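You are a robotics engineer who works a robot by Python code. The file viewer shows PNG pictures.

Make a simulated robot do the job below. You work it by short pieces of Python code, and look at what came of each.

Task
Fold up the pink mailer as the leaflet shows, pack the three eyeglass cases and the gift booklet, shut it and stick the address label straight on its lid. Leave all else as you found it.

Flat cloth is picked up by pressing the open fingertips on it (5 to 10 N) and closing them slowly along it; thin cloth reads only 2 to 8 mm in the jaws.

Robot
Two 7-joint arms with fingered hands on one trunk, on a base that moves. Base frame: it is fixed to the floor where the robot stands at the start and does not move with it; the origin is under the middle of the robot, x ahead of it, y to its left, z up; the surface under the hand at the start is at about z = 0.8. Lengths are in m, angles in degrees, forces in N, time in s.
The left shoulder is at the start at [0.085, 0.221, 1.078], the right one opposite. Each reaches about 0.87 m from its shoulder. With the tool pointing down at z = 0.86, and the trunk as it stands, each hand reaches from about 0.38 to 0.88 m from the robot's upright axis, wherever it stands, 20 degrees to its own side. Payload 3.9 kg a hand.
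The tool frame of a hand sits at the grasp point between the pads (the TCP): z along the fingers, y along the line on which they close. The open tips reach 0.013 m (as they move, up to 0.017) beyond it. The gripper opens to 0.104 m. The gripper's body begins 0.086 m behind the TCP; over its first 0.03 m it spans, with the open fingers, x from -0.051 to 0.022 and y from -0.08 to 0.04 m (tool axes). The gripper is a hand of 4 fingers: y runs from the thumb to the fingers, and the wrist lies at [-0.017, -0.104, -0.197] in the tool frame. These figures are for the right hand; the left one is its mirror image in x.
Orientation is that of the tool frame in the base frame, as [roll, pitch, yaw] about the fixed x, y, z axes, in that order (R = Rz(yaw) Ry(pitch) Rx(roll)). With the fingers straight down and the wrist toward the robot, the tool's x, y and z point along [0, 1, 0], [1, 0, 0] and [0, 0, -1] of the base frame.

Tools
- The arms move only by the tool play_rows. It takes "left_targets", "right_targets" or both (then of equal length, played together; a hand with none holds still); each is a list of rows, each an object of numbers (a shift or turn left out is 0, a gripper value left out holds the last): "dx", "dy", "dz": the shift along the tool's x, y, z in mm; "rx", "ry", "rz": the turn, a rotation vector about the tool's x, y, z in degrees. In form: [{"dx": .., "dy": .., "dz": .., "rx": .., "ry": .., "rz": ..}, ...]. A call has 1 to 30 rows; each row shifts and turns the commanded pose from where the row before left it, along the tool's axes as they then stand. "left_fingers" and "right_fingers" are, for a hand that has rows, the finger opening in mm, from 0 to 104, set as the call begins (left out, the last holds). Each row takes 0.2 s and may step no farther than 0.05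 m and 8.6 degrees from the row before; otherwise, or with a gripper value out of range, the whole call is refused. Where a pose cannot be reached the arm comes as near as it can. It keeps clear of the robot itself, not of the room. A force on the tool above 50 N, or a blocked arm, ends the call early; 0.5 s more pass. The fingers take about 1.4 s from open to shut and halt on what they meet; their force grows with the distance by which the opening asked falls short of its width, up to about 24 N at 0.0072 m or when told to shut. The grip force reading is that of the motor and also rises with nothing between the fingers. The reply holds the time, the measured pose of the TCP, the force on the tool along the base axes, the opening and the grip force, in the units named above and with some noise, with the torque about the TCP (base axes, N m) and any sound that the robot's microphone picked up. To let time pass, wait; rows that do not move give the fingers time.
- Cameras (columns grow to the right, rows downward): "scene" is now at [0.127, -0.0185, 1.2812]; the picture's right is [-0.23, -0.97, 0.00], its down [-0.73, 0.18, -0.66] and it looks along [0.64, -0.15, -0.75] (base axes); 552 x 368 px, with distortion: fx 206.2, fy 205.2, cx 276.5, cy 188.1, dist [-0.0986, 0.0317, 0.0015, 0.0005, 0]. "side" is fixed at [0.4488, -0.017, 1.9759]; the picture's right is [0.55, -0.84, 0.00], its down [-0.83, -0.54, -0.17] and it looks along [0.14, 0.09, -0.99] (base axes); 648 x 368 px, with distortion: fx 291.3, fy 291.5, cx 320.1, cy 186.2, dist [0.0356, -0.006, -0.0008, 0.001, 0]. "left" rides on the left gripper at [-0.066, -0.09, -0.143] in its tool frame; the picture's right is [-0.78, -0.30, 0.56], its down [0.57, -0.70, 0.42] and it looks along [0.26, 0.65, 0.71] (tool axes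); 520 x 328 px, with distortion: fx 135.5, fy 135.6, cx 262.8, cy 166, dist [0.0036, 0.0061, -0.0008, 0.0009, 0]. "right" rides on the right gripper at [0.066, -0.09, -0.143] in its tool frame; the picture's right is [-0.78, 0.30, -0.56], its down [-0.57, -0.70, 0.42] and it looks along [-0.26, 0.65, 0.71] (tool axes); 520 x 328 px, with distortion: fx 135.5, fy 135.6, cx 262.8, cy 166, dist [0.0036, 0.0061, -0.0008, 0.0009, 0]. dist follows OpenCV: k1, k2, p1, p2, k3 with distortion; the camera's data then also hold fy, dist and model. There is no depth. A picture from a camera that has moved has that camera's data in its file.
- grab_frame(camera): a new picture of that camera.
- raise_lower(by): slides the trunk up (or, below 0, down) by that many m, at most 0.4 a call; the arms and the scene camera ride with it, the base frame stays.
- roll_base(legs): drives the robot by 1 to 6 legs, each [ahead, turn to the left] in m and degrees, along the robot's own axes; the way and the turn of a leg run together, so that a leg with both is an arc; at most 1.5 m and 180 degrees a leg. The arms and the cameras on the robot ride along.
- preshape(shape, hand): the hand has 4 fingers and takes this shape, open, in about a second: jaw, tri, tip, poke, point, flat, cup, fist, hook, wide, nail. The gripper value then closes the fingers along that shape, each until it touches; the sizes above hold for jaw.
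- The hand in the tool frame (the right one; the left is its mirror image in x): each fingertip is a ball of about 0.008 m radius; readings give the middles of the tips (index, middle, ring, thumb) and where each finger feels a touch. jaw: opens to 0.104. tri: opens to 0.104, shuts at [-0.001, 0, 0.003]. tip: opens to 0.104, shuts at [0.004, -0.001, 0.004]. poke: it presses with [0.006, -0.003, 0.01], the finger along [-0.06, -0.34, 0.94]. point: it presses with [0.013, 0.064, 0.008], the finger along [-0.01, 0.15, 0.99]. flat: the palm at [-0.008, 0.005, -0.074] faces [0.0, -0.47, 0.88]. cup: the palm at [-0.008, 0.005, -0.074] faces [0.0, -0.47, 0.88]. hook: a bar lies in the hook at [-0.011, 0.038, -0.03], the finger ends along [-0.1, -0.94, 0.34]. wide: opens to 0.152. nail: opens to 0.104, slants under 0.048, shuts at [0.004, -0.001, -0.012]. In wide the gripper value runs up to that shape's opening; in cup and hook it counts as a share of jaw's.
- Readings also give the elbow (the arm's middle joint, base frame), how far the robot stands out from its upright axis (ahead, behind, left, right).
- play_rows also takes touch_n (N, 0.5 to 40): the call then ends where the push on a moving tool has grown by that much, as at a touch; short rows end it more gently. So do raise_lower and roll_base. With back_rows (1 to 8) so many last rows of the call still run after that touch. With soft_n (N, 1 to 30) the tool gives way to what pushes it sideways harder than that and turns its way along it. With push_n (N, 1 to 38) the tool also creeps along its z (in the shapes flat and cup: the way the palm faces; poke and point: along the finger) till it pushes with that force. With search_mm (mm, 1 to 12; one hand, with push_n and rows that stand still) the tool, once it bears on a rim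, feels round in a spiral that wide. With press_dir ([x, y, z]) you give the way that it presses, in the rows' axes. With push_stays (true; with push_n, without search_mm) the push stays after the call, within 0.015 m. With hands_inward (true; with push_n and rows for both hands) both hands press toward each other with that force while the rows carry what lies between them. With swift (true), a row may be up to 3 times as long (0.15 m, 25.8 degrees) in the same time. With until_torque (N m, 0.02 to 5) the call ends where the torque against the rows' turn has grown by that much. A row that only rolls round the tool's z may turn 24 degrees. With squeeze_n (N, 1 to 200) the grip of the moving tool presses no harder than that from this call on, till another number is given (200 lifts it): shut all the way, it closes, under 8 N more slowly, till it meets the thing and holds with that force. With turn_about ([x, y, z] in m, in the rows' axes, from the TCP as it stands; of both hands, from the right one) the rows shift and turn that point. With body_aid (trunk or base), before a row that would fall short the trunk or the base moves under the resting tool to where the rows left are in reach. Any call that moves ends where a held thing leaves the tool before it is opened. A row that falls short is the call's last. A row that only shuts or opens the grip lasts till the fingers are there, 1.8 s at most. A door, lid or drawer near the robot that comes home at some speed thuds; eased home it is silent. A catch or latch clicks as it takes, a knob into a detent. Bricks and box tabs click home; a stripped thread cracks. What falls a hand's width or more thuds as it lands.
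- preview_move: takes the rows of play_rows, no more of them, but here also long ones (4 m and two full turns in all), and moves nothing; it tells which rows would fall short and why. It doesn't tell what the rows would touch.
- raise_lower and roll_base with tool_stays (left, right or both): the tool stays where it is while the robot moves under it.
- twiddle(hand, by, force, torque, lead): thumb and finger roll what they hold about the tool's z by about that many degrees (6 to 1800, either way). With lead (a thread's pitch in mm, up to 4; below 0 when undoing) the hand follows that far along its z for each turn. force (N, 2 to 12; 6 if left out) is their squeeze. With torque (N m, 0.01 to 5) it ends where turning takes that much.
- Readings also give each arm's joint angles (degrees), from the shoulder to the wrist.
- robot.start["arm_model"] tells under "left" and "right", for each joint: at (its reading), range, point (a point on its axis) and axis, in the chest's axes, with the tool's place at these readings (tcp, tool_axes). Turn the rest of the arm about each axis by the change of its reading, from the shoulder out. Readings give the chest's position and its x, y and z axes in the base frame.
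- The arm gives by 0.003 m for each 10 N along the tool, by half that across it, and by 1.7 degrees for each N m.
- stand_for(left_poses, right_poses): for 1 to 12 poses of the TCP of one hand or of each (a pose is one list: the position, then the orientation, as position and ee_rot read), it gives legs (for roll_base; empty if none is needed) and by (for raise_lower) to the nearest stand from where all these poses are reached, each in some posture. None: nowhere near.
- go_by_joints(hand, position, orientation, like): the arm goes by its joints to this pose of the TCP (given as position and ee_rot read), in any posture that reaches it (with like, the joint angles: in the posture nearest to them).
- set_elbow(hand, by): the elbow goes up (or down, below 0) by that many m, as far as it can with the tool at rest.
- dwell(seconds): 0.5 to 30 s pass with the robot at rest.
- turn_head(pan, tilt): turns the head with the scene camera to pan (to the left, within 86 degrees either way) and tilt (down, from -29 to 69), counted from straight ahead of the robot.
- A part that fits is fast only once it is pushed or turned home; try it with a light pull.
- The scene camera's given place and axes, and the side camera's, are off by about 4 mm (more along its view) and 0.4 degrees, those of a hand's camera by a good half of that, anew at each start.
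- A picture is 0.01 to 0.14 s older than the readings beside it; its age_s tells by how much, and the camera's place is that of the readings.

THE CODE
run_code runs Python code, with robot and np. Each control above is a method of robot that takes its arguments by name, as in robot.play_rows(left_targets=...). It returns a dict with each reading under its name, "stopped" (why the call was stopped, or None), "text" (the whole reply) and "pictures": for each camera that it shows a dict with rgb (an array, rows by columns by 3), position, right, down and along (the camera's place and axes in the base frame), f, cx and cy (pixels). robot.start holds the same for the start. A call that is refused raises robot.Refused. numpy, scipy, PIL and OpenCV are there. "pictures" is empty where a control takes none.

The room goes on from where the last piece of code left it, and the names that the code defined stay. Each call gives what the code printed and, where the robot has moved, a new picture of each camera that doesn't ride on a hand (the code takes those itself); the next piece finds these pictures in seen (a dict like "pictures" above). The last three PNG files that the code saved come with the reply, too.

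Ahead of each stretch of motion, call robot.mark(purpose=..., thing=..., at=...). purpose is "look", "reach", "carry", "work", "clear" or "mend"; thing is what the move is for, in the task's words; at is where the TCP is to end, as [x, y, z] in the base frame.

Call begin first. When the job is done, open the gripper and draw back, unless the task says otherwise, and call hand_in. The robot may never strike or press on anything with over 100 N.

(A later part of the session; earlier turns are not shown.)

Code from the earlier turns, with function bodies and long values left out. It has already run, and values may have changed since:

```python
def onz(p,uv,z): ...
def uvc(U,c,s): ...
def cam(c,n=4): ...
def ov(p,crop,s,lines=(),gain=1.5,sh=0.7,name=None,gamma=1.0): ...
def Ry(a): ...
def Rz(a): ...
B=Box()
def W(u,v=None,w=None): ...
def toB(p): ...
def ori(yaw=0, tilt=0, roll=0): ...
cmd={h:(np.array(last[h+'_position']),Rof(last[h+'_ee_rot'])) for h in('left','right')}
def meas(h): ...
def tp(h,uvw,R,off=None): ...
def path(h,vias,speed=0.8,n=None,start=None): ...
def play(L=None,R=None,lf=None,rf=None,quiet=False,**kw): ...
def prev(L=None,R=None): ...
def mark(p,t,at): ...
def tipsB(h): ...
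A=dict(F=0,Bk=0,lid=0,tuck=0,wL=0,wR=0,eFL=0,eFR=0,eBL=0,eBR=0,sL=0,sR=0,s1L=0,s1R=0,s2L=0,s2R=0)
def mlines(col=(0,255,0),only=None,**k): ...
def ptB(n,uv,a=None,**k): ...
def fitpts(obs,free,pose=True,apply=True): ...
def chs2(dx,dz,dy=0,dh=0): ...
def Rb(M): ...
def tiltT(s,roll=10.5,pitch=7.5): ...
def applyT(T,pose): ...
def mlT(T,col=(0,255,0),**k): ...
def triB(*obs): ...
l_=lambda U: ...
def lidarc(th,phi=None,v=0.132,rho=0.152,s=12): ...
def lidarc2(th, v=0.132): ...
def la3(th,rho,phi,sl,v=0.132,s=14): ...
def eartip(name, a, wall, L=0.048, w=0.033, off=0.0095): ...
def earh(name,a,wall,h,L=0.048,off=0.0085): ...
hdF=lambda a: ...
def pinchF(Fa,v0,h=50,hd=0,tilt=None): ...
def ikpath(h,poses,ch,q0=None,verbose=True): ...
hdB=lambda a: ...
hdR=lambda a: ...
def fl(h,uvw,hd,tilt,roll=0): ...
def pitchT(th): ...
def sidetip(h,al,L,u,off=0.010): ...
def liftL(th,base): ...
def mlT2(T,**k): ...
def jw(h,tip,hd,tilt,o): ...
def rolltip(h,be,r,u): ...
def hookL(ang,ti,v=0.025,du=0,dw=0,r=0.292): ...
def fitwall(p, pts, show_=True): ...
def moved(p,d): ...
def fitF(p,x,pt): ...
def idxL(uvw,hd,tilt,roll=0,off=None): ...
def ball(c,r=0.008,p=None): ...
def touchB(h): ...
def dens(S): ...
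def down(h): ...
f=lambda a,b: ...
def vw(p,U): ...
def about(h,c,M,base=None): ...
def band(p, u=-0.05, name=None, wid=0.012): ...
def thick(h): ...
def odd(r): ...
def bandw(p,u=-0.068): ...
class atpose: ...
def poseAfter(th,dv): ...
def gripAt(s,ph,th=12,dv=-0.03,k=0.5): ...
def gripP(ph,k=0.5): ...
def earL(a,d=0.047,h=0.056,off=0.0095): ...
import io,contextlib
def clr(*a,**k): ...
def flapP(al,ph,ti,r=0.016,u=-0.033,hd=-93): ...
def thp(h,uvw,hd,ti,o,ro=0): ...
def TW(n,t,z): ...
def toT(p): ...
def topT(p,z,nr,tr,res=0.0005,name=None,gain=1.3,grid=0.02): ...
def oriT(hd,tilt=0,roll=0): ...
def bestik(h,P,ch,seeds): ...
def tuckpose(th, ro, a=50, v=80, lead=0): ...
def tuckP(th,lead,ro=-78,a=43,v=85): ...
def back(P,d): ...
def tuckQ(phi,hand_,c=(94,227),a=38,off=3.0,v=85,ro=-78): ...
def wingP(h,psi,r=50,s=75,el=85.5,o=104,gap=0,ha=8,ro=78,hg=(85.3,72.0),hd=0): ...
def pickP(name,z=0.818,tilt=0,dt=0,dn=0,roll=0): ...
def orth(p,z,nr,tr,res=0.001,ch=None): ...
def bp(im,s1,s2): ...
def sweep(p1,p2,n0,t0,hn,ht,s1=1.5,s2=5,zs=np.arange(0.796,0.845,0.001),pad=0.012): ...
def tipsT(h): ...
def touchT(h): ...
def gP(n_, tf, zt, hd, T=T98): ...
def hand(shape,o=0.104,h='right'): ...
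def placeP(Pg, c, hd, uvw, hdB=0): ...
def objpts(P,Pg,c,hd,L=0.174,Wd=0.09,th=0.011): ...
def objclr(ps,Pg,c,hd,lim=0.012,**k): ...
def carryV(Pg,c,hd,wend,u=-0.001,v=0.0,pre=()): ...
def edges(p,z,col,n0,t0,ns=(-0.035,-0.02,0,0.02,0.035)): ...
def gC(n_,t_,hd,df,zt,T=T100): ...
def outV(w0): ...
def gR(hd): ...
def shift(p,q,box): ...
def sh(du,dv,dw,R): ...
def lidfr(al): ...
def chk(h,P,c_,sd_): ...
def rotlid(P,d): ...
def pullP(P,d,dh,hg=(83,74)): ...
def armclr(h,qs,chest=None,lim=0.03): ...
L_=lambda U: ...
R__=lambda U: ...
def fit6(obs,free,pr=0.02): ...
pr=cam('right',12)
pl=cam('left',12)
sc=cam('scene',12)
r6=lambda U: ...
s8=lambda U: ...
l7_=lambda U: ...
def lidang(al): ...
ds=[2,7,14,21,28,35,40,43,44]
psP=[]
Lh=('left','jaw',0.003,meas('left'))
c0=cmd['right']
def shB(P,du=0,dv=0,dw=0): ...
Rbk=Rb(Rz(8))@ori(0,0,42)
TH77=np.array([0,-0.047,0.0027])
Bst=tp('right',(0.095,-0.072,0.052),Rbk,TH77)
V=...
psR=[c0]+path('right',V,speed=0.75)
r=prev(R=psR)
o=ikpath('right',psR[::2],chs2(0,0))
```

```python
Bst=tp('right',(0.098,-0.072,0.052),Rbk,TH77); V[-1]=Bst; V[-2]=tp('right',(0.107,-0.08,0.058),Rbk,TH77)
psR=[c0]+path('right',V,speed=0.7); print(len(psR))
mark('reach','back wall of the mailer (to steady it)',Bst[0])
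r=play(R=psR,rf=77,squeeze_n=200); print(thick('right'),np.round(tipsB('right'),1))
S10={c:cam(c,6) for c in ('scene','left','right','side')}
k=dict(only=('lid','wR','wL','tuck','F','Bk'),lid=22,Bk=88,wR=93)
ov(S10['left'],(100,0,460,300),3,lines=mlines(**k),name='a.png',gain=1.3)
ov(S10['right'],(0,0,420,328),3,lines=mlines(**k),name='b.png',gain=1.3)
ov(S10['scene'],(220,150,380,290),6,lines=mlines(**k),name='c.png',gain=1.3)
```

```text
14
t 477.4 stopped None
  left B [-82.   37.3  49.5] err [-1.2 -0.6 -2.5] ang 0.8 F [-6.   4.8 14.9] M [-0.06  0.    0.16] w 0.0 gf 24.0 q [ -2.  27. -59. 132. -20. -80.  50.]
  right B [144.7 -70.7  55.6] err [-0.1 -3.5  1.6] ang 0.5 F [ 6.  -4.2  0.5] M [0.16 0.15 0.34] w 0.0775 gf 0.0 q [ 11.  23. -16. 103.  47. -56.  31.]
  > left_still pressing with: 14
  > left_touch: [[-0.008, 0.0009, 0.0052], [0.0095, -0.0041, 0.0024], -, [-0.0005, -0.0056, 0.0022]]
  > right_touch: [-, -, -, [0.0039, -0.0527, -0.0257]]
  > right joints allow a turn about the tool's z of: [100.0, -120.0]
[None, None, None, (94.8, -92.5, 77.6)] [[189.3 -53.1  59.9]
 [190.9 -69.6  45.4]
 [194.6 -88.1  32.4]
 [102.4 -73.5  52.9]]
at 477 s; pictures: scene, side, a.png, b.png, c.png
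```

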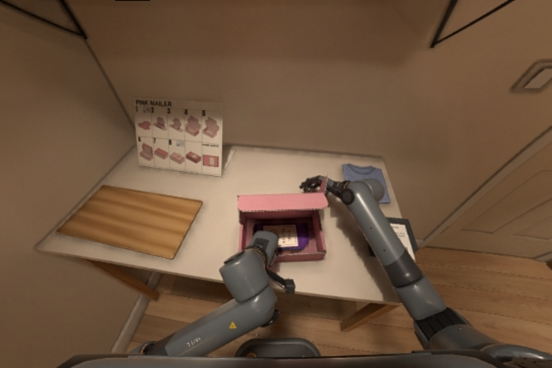

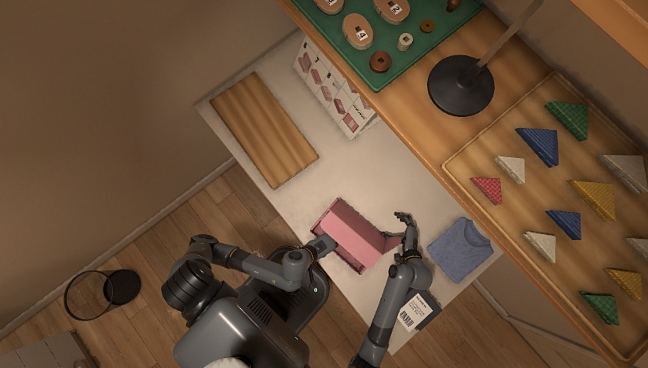

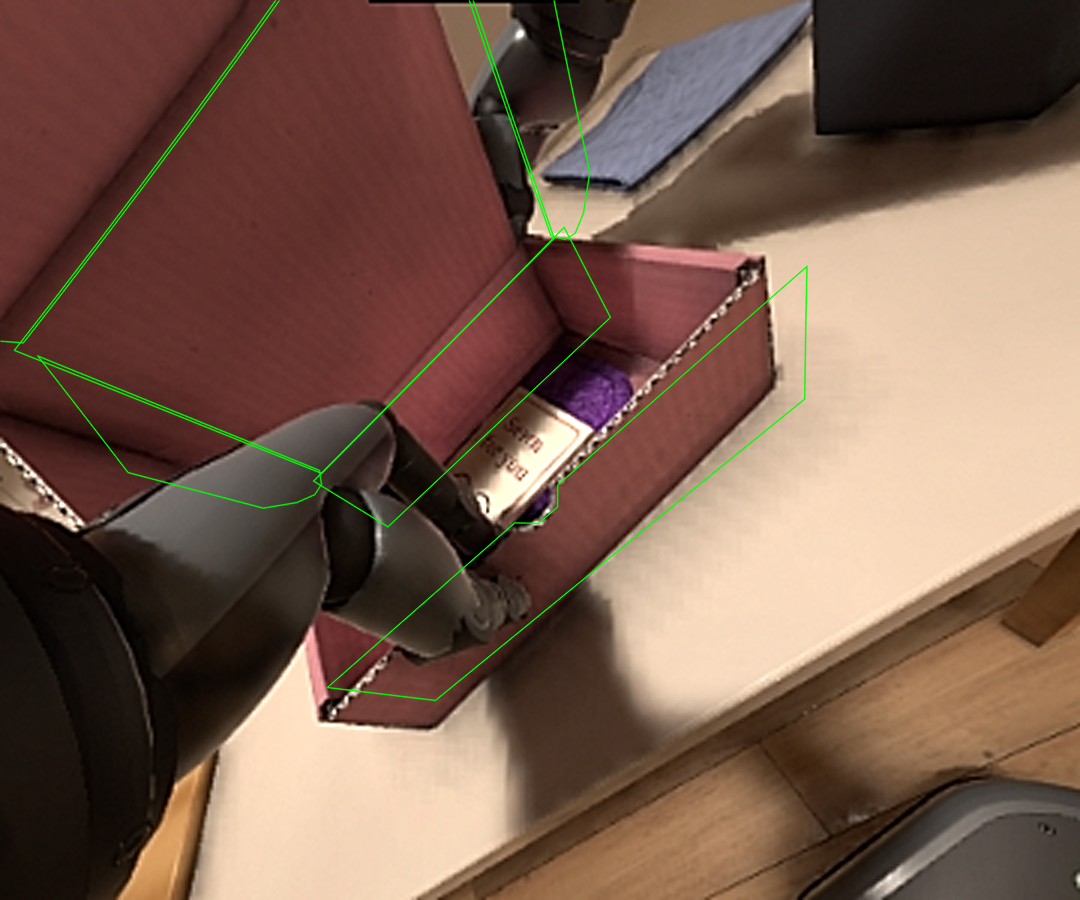

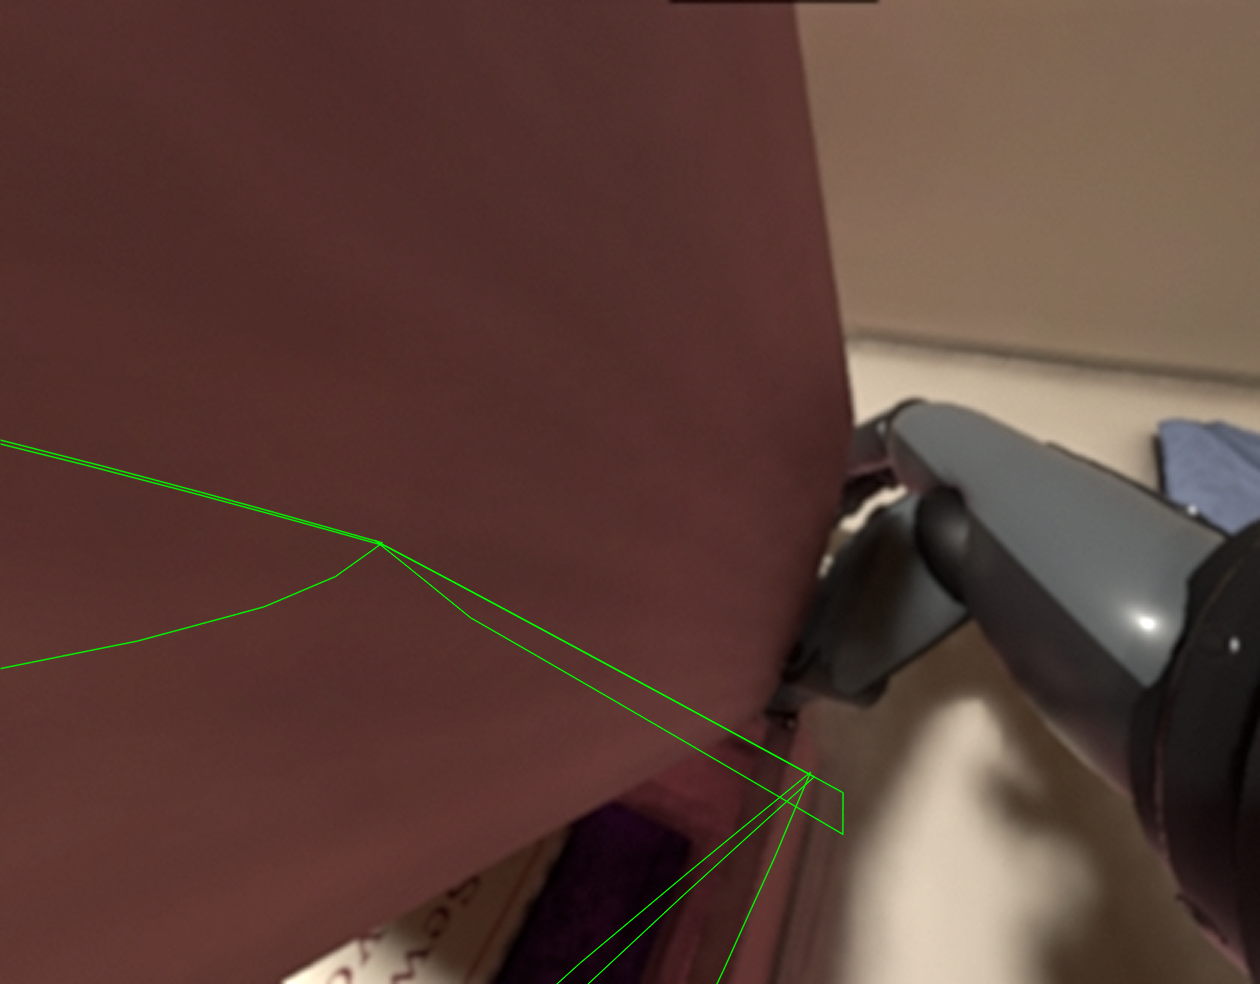

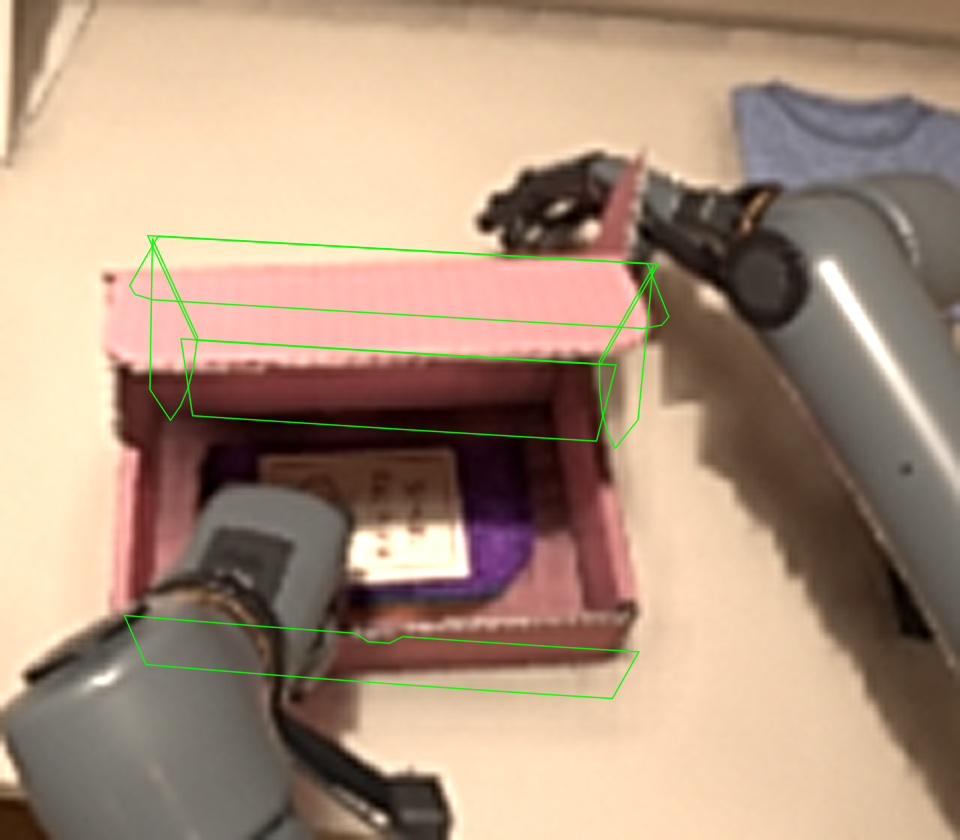

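```python
sd=cam('side',12); sc=cam('scene',12)
ov(sd,(300,180,440,290),8,name='a.png',gain=1.2)
ov(sc,(285,165,375,235),12,name='b.png',gain=1.3)
ov(S10['right'],(0,0,520,328),2,name='c.png',gain=1.6,gamma=0.8)
print(np.round(toB(S10['right']['position'])*1000))
```

```text
[  62. -128.  206.]
at 477 s; pictures: a.png, b.png, c.png
```

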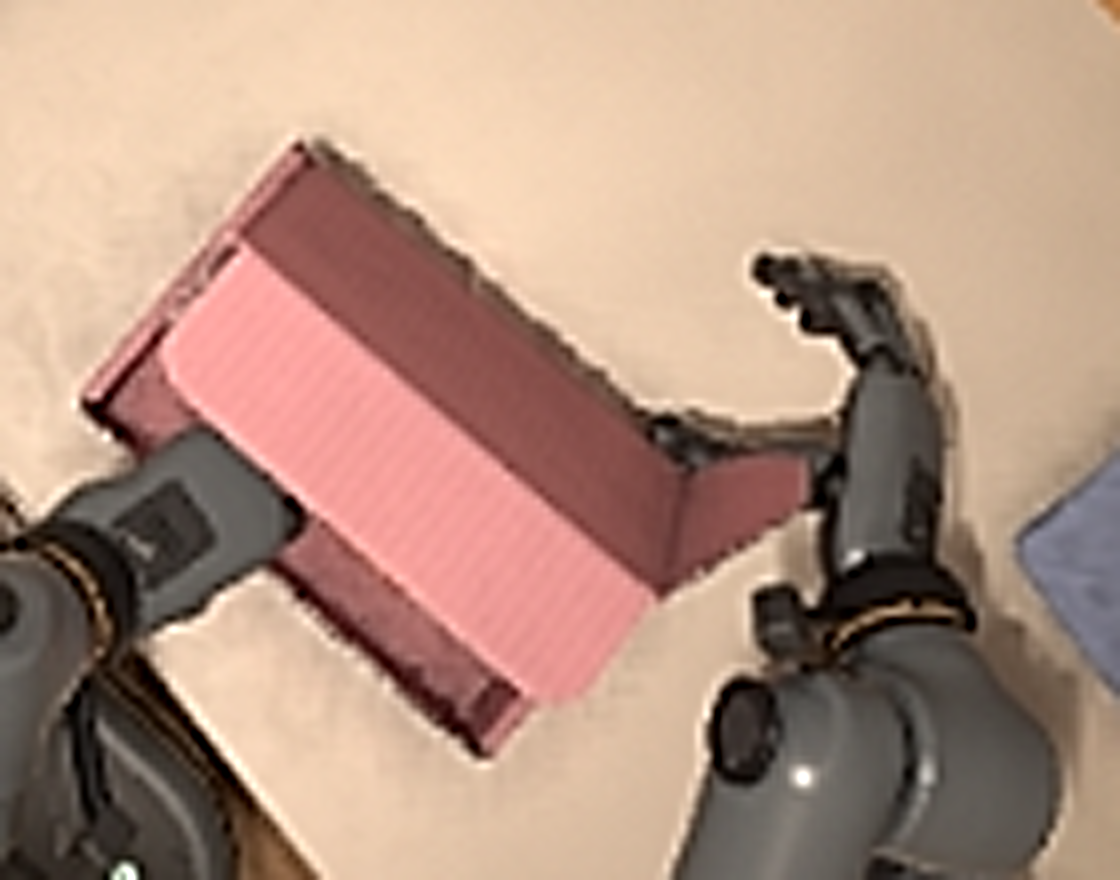

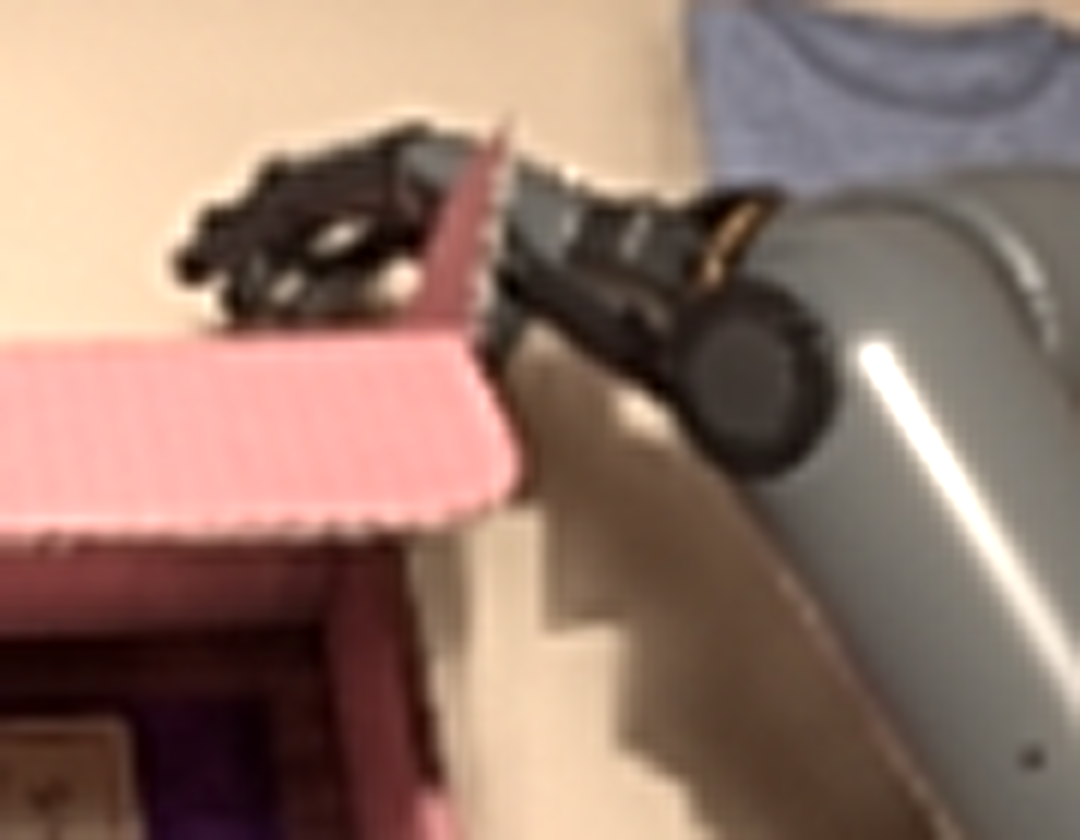

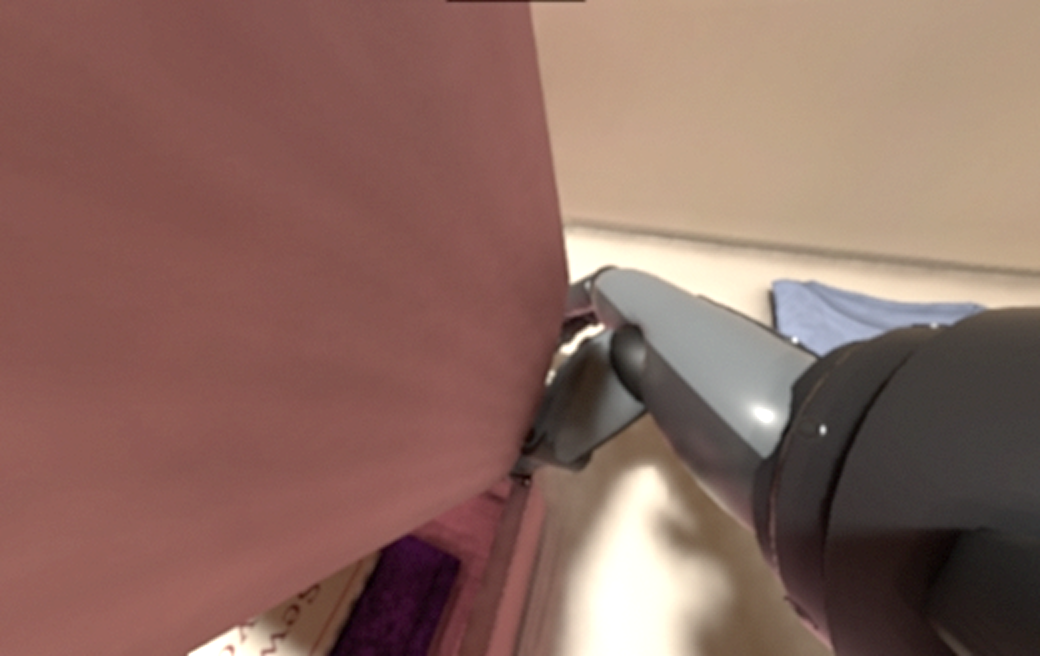

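```python
A.update(lid=25,wR=-60,Bk=89)
pl=S10['left']; s6=lambda U:uvc(U,(220,150),6); d8=lambda U:uvc(U,(300,180),8); s12=lambda U:uvc(U,(285,165),12)
obs=[(pl,'F',(-151.5,-120),L_((765,268))),(pl,'F',(-151.5,120),L_((327,718))),(pl,'F',(-79,-122,-3),L_((777,383))),(pl,'F',(-79,122,-3),L_((440,727))),(pl,'lid',(153,-111.5),L_((520,247))),(pl,'base',(78,-114),L_((565,330))),
(sc,'lid',(308,111.5),s6((104,276))),(sc,'lid',(308,-111.5),s12((475,335))),(sc,'wR',(279,-176),s12((510,118))),(sc,'F',(-151.5,-120),s6((635,610))),(sc,'wL',(279,176),s6((118,440))),
(sd,'Bk',(151.5,122),d8((300,147))),(sd,'F',(-151.5,122),d8((85,405))),(sd,'F',(-151.5,-122),d8((487,757))),(sd,'lid',(308,111.5),d8((243,243))),(sd,'lid',(308,-111.5),d8((662,598))),(sd,'wR',(279,-176),d8((808,503))),(sd,'wR',(220,-176),d8((805,460))),
(sd,'tuck',(374,0),d8((350,545)))][:-1]
x=fitpts(obs,['lid','wL','wR','Bk','F'])
k=dict(only=('lid','wR','wL','tuck','F','Bk'))
ov(pl,(100,0,460,300),3,lines=mlines(**k),name='a.png',gain=1.3)
ov(sd,(300,180,440,290),8,lines=mlines(**k),name='b.png',gain=1.2)
ov(sc,(220,150,380,290),6,lines=mlines(**k),name='c.png',gain=1.3)
print(np.round(tipsB('right'),1),thick('right'),np.round(toB(S10['right']['position'])*1000)); print(B.c,B.yaw)
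clr('right',[meas('right')],'jaw',0.077,lim=0.03)
```

```text
du,dv,dyaw [ 3.5 10.7  6.8] {'lid': np.float64(20.9), 'wL': np.float64(88.9), 'wR': np.float64(-71.9), 'Bk': np.float64(92.9), 'F': np.float64(82.7)} res [-0.4 -1.7  1.1 -0.8 -0.7  1.2 -0.4 -0.4  0.9  3.7  1.9  2.   1.   0.9  0.1  1.2 -0.4  1.2 -0.3  1.7 -0.  -0.   0.1 -0.1 -0.8  0.3 -0.3  0.7 -0.
 -1.3  1.  -0.2  1.  -0.5  1.2 -0.8]
[[ 176.9  -85.3   59.9]
 [ 176.6 -101.9   45.4]
 [ 178.  -120.7   32.4]
 [  88.2  -95.3   52.9]] [None, None, None, (78.4, -113.3, 77.6)] [  42. -145.  206.]
[ 0.5206 -0.1061  0.803 ] -7.5618254809783965
    right ('palm', 'wR') [(0, 19)]
    right ('cam', 'lid') [(0, 23)]
    right ('cam', 'tuck') [(0, 27)]
    right ('cam', 'wR') [(0, 11)]
    right ('ring', 'table') [(0, 28)]
    right ('thumb', 'Bk') [(0, -8)]
    right ('thumb', 'lid') [(0, -8)]
    right ('thumb', 'wR') [(0, -9)]
    right ('thumb', 'eBR') [(0, -1)]
    right ('thumb', 'sR') [(0, -2)]
    right ('thumb', 's1R') [(0, -7)]
    right ('thumb', 's2R') [(0, -7)]
at 477 s; pictures: a.png, b.png, c.png
```

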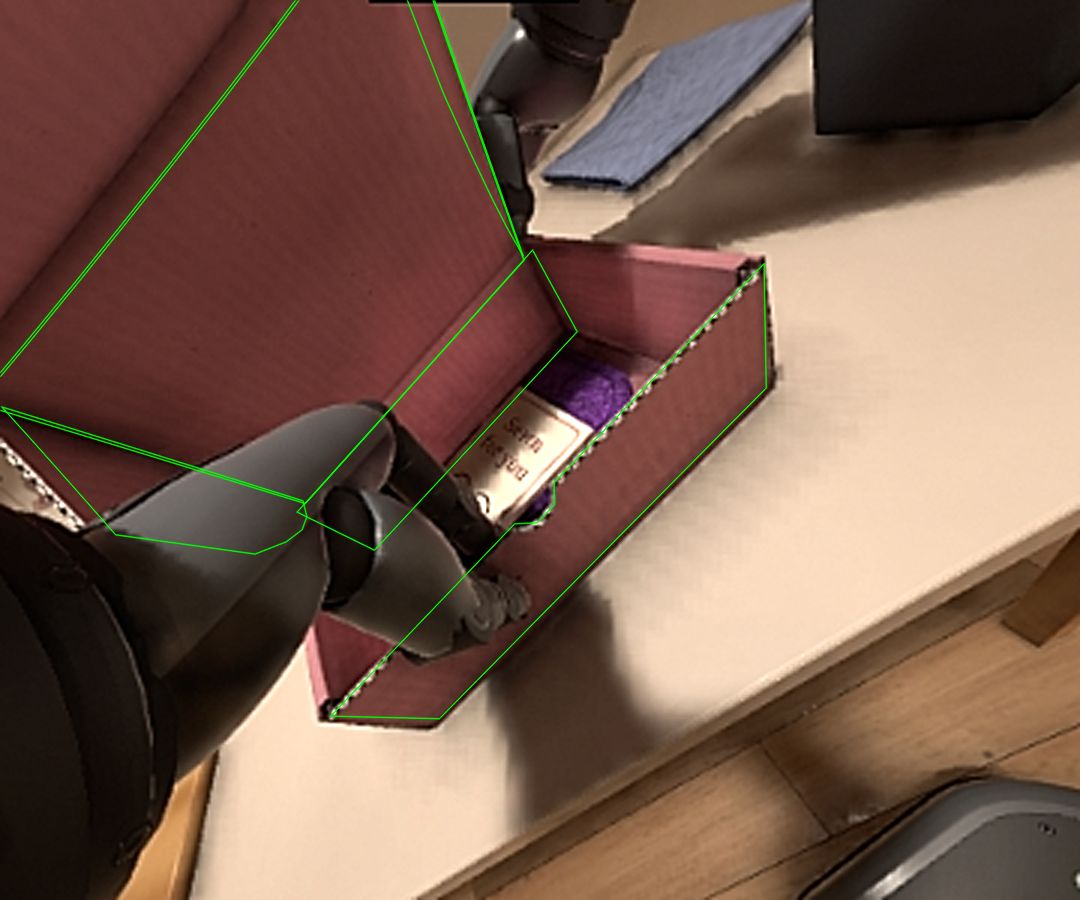

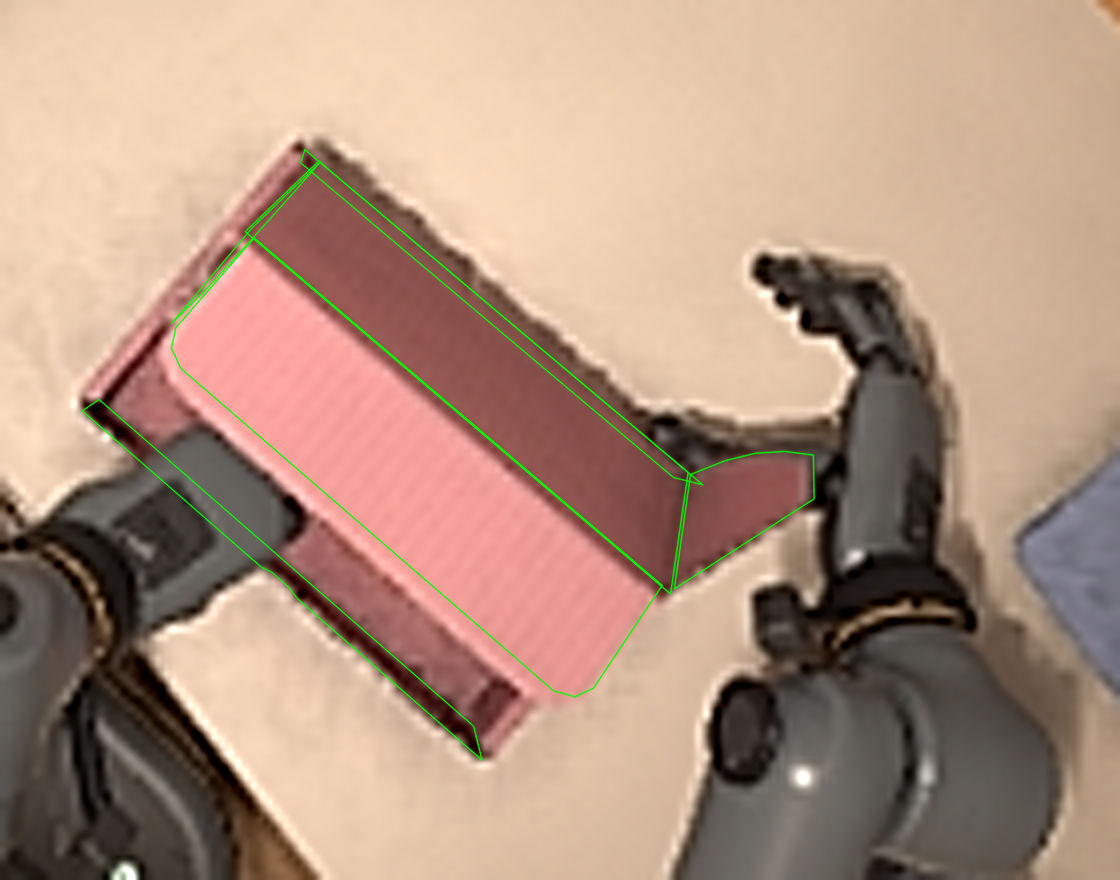

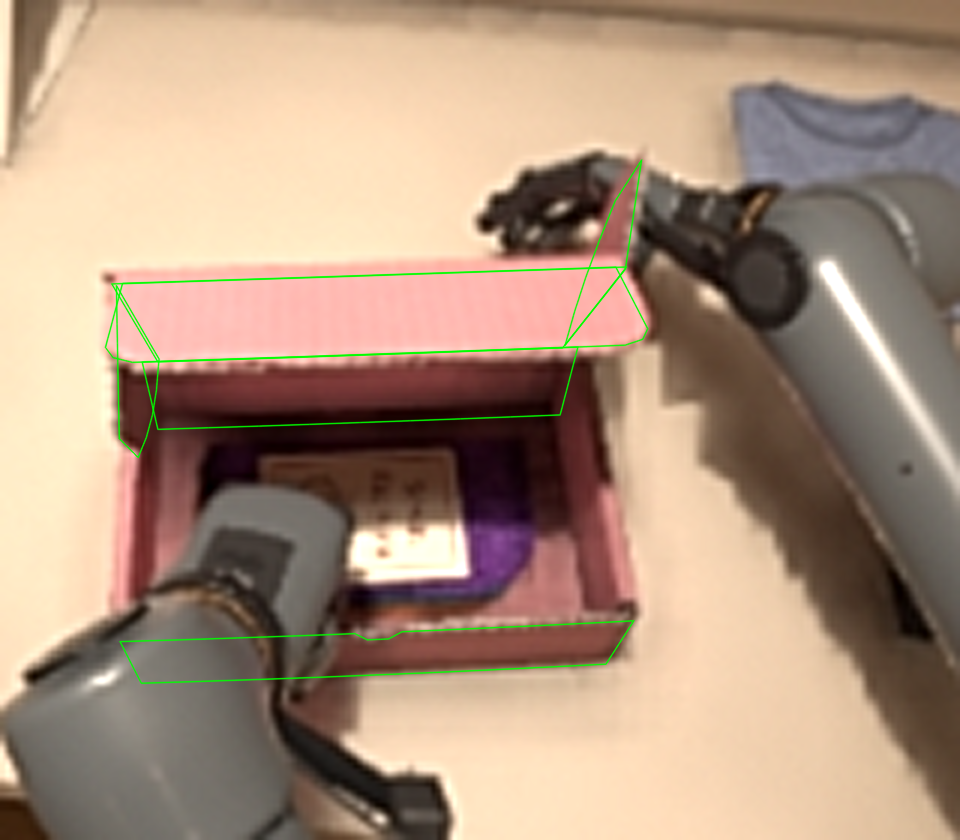

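```python
c0=cmd['right']
V=[shB(c0,8,-12,-1),shB(c0,22,-45,2),shB(c0,30,-75,25)]
psR=path('right',V,n=6)
Lh=('left','jaw',0.003,meas('left'))
t2=clr('right',psR,'jaw',0.077,lim=0.02,skip=('wR',),other=Lh)
r=prev(R=psR); o=ikpath('right',psR[::2],chs2(0,0),verbose=False); armclr('right',[x[0] for x in o])
if 'every row is in reach' in r['text'] and not any(k in t2 for k in('disp','label','shirt')):
    mark('mend','right wing of the mailer lid',psR[-1][0])
    r=play(R=psR); print(thick('right'),np.round(tipsB('right'),1))
    S11={c:cam(c,6) for c in ('scene','left','right','side')}
    k=dict(only=('lid','wR','wL','tuck','F','Bk'),wR=0)
    ov(S11['left'],(100,0,460,300),3,lines=mlines(**k),name='a.png',gain=1.3)
    ov(S11['right'],(0,0,420,328),3,lines=mlines(**k),name='b.png',gain=1.3)
    ov(S11['side'],(300,180,440,290),8,lines=mlines(**k),name='c.png',gain=1.2)
```

```text
right ('thumb', 'Bk') [(0, -4), (1, 6)]
    right ('thumb', 'lid') [(0, -3), (1, 11)]
    right ('thumb', 'eBR') [(0, -1), (1, 6)]
    right ('thumb', 'sR') [(0, -4), (1, 2), (2, 20)]
    right ('thumb', 's1R') [(0, -3), (1, 5)]
    right ('thumb', 's2R') [(0, -3), (1, 10)]
every row is in reach
right fingertips at the last pose, as now bent (base frame): [[0.704, -0.29, 0.888], [0.702, -0.306, 0.873], [0.7, -0.325, 0.86], [0.615, -0.288, 0.88]]
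   arm right clear
t 479.0 stopped None
  left B [-80.2  36.4  51.4] err [ 0.4 -0.5 -0.6] ang 0.9 F [ 1.4  1.9 14.4] M [-0.02 -0.    0.22] w 0.0 gf 23.6 q [ -2.  27. -59. 132. -20. -80.  50.]
  right B [ 159.5 -169.6   78.9] err [-1.5 -0.5 -0.1] ang 0.3 F [0.4 0.5 1. ] M [ 0.01 -0.03 -0.02] w 0.079 gf 0.0 q [ 16.  30.  -9.  97.  59. -59.  24.]
  > left_still pressing with: 14
  > left_touch: [[-0.0081, 0.0011, 0.0049], [0.0103, -0.0024, 0.0028], [0.0286, -0.0083, -0.0027], [0.0011, -0.0032, 0.0014]]
  > right joints allow a turn about the tool's z of: [150.0, -90.0]
None [[ 205.9 -157.8   83.3]
 [ 205.5 -174.4   68.8]
 [ 206.8 -193.2   55.8]
 [ 111.4 -169.    76.5]]
at 479 s; pictures: scene, side, a.png, b.png, c.png
```

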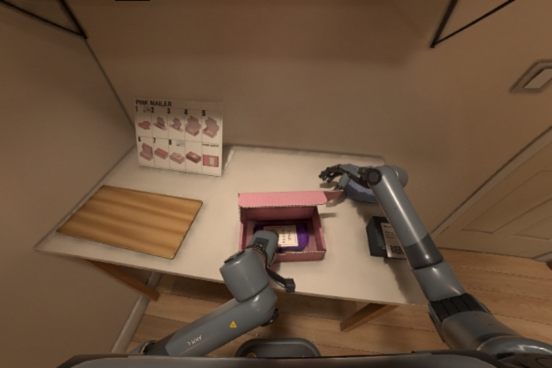

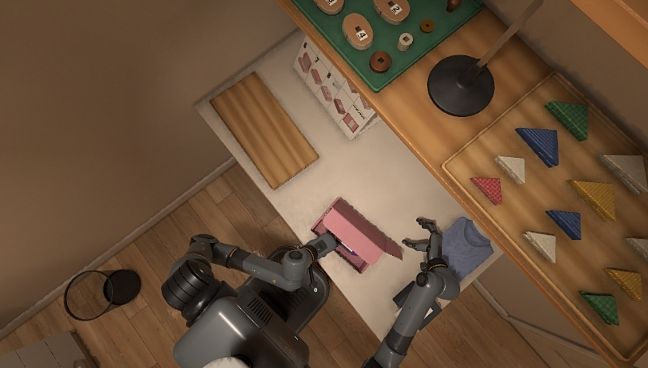

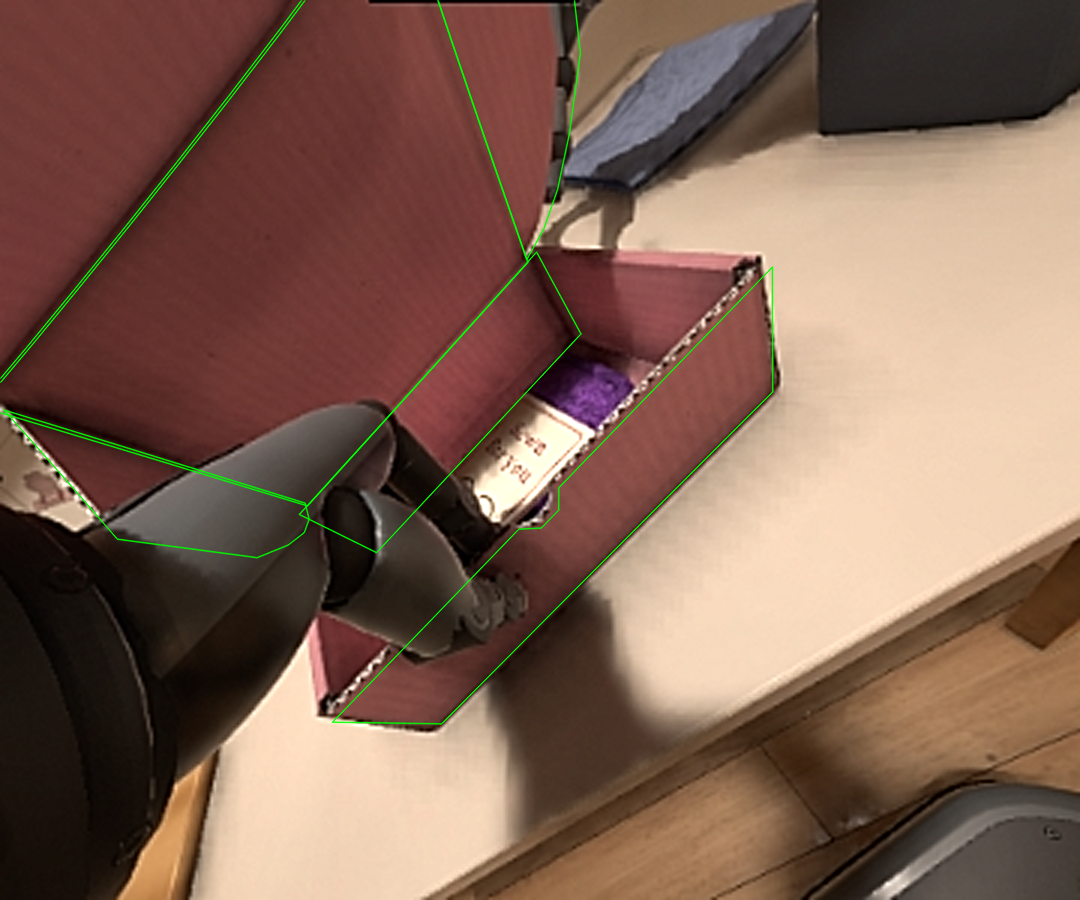

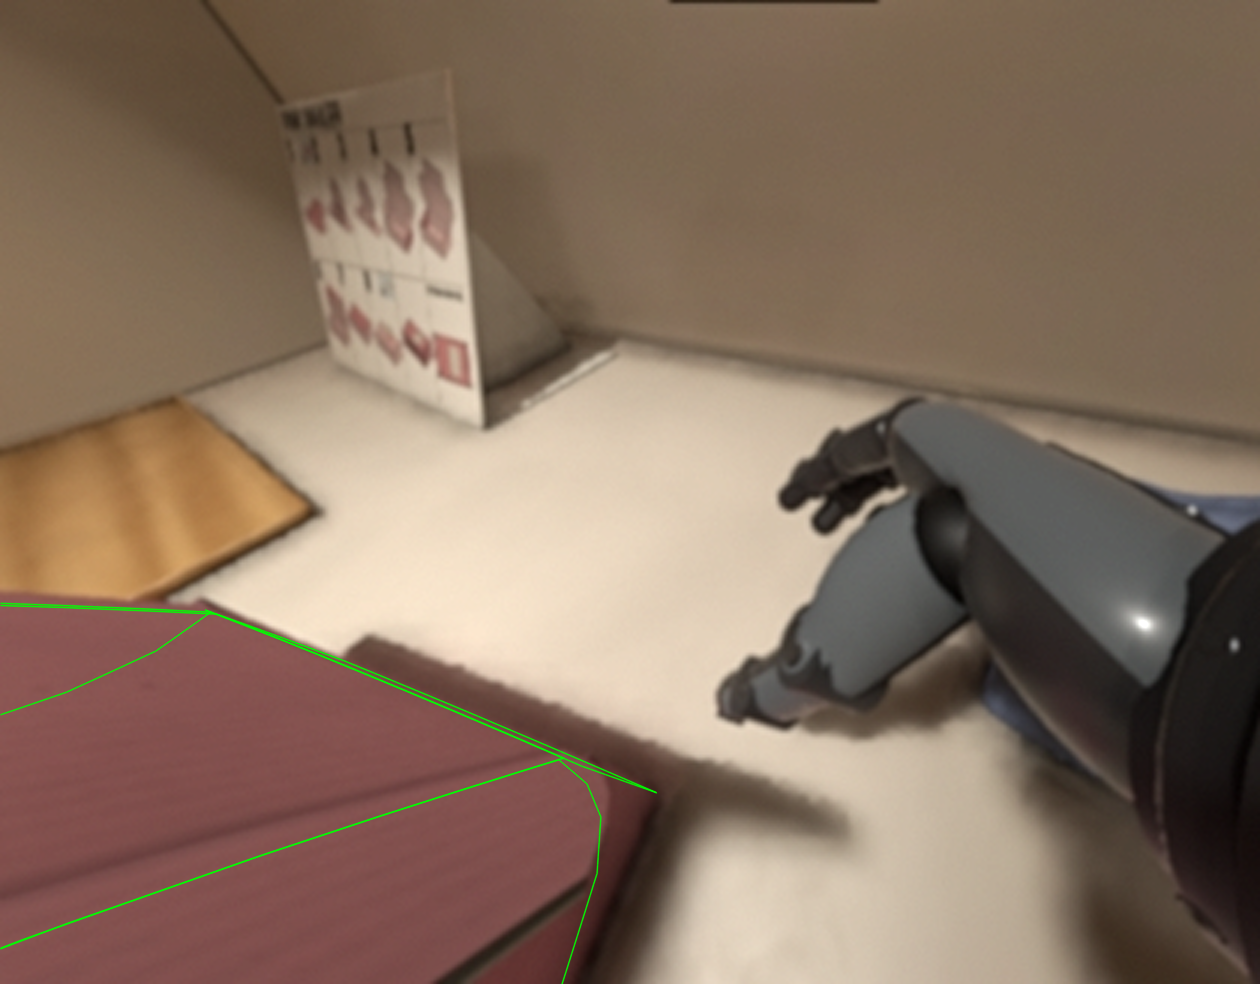

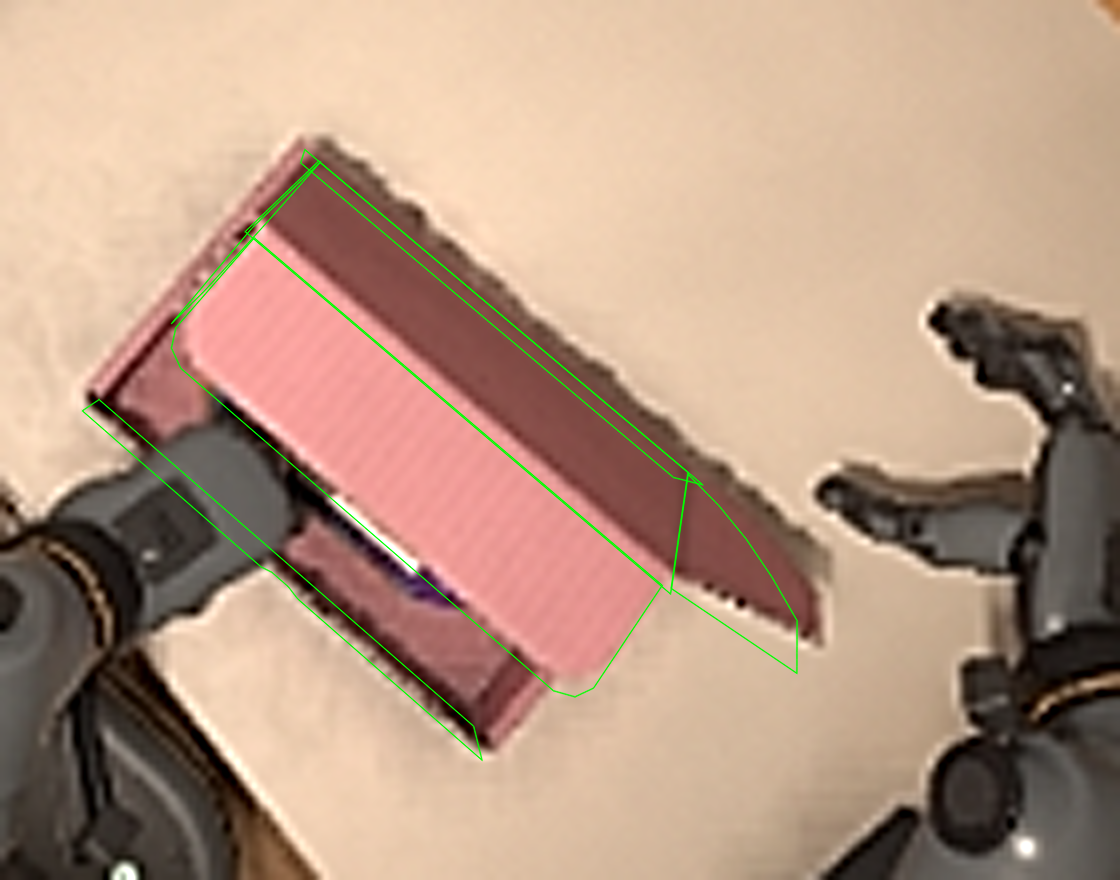

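```python
A.update(wR=-8,lid=20,Bk=89,F=85)
pl,sd,pr,sc=S11['left'],S11['side'],S11['right'],S11['scene']; R3=lambda U:uvc(U,(0,0),3)
obs=[(pl,'F',(-151.5,-120),L_((760,268))),(pl,'F',(-151.5,120),L_((325,712))),(pl,'F',(-79,-122,-3),L_((780,388))),(pl,'F',(-79,122,-3),L_((440,731))),(pl,'lid',(153,-111.5),L_((526,259))),
(sd,'Bk',(151.5,122),d8((305,137))),(sd,'F',(-151.5,122),d8((88,398))),(sd,'F',(-151.5,-122),d8((492,752))),(sd,'lid',(308,111.5),d8((258,221))),(sd,'lid',(308,-111.5),d8((680,578))),(sd,'wR',(279,-176),d8((822,645))),(sd,'wR',(220,-176),d8((822,598))),
(pr,'Bk',(151.5,-120),R3((655,793))),(pr,'Bk',(151.5,120),R3((203,599))),(pr,'wR',(220,-176),R3((590,880))),(pl,'wL',(279,176),L_((108,527)))]
x=fitpts(obs,['lid','wL','wR','Bk','F'])
k=dict(only=('lid','wR','wL','tuck','F','Bk'))
ov(pl,(100,0,460,300),3,lines=mlines(**k),name='a.png',gain=1.3)
ov(sd,(300,180,440,290),8,lines=mlines(**k),name='b.png',gain=1.2)
ov(pr,(0,120,320,328),4,lines=mlines(**k),name='c.png',gain=1.3)
print(np.round(tipsB('right'),1)); print(B.c,B.yaw, np.round(ptB('lid',(151.5,0))*1000,1))
```

```text
du,dv,dyaw [ 1.18 -1.99 -0.97] {'lid': np.float64(20.2), 'wL': np.float64(88.4), 'wR': np.float64(-13.7), 'Bk': np.float64(92.8), 'F': np.float64(85.8)} res [  1.6  -1.3   1.6  -2.3   1.4   0.7  -0.1  -2.1   1.5  -0.9   0.8   1.1   0.2  -0.2  -0.2   0.8  -0.3   0.6  -0.4   2.4   0.6   0.9   0.3   0.3
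 -22.5  -7.3   4.8   2.1   5.7   0.9   0.7   0.6]
[[ 207.4 -152.3   83.3]
 [ 207.2 -168.9   68.8]
 [ 208.8 -187.7   55.8]
 [ 113.  -165.1   76.5]]
[ 0.5215 -0.1082  0.803 ] -8.53226965284986 [74.6  0.  71. ]
at 479 s; pictures: a.png, b.png, c.png
```

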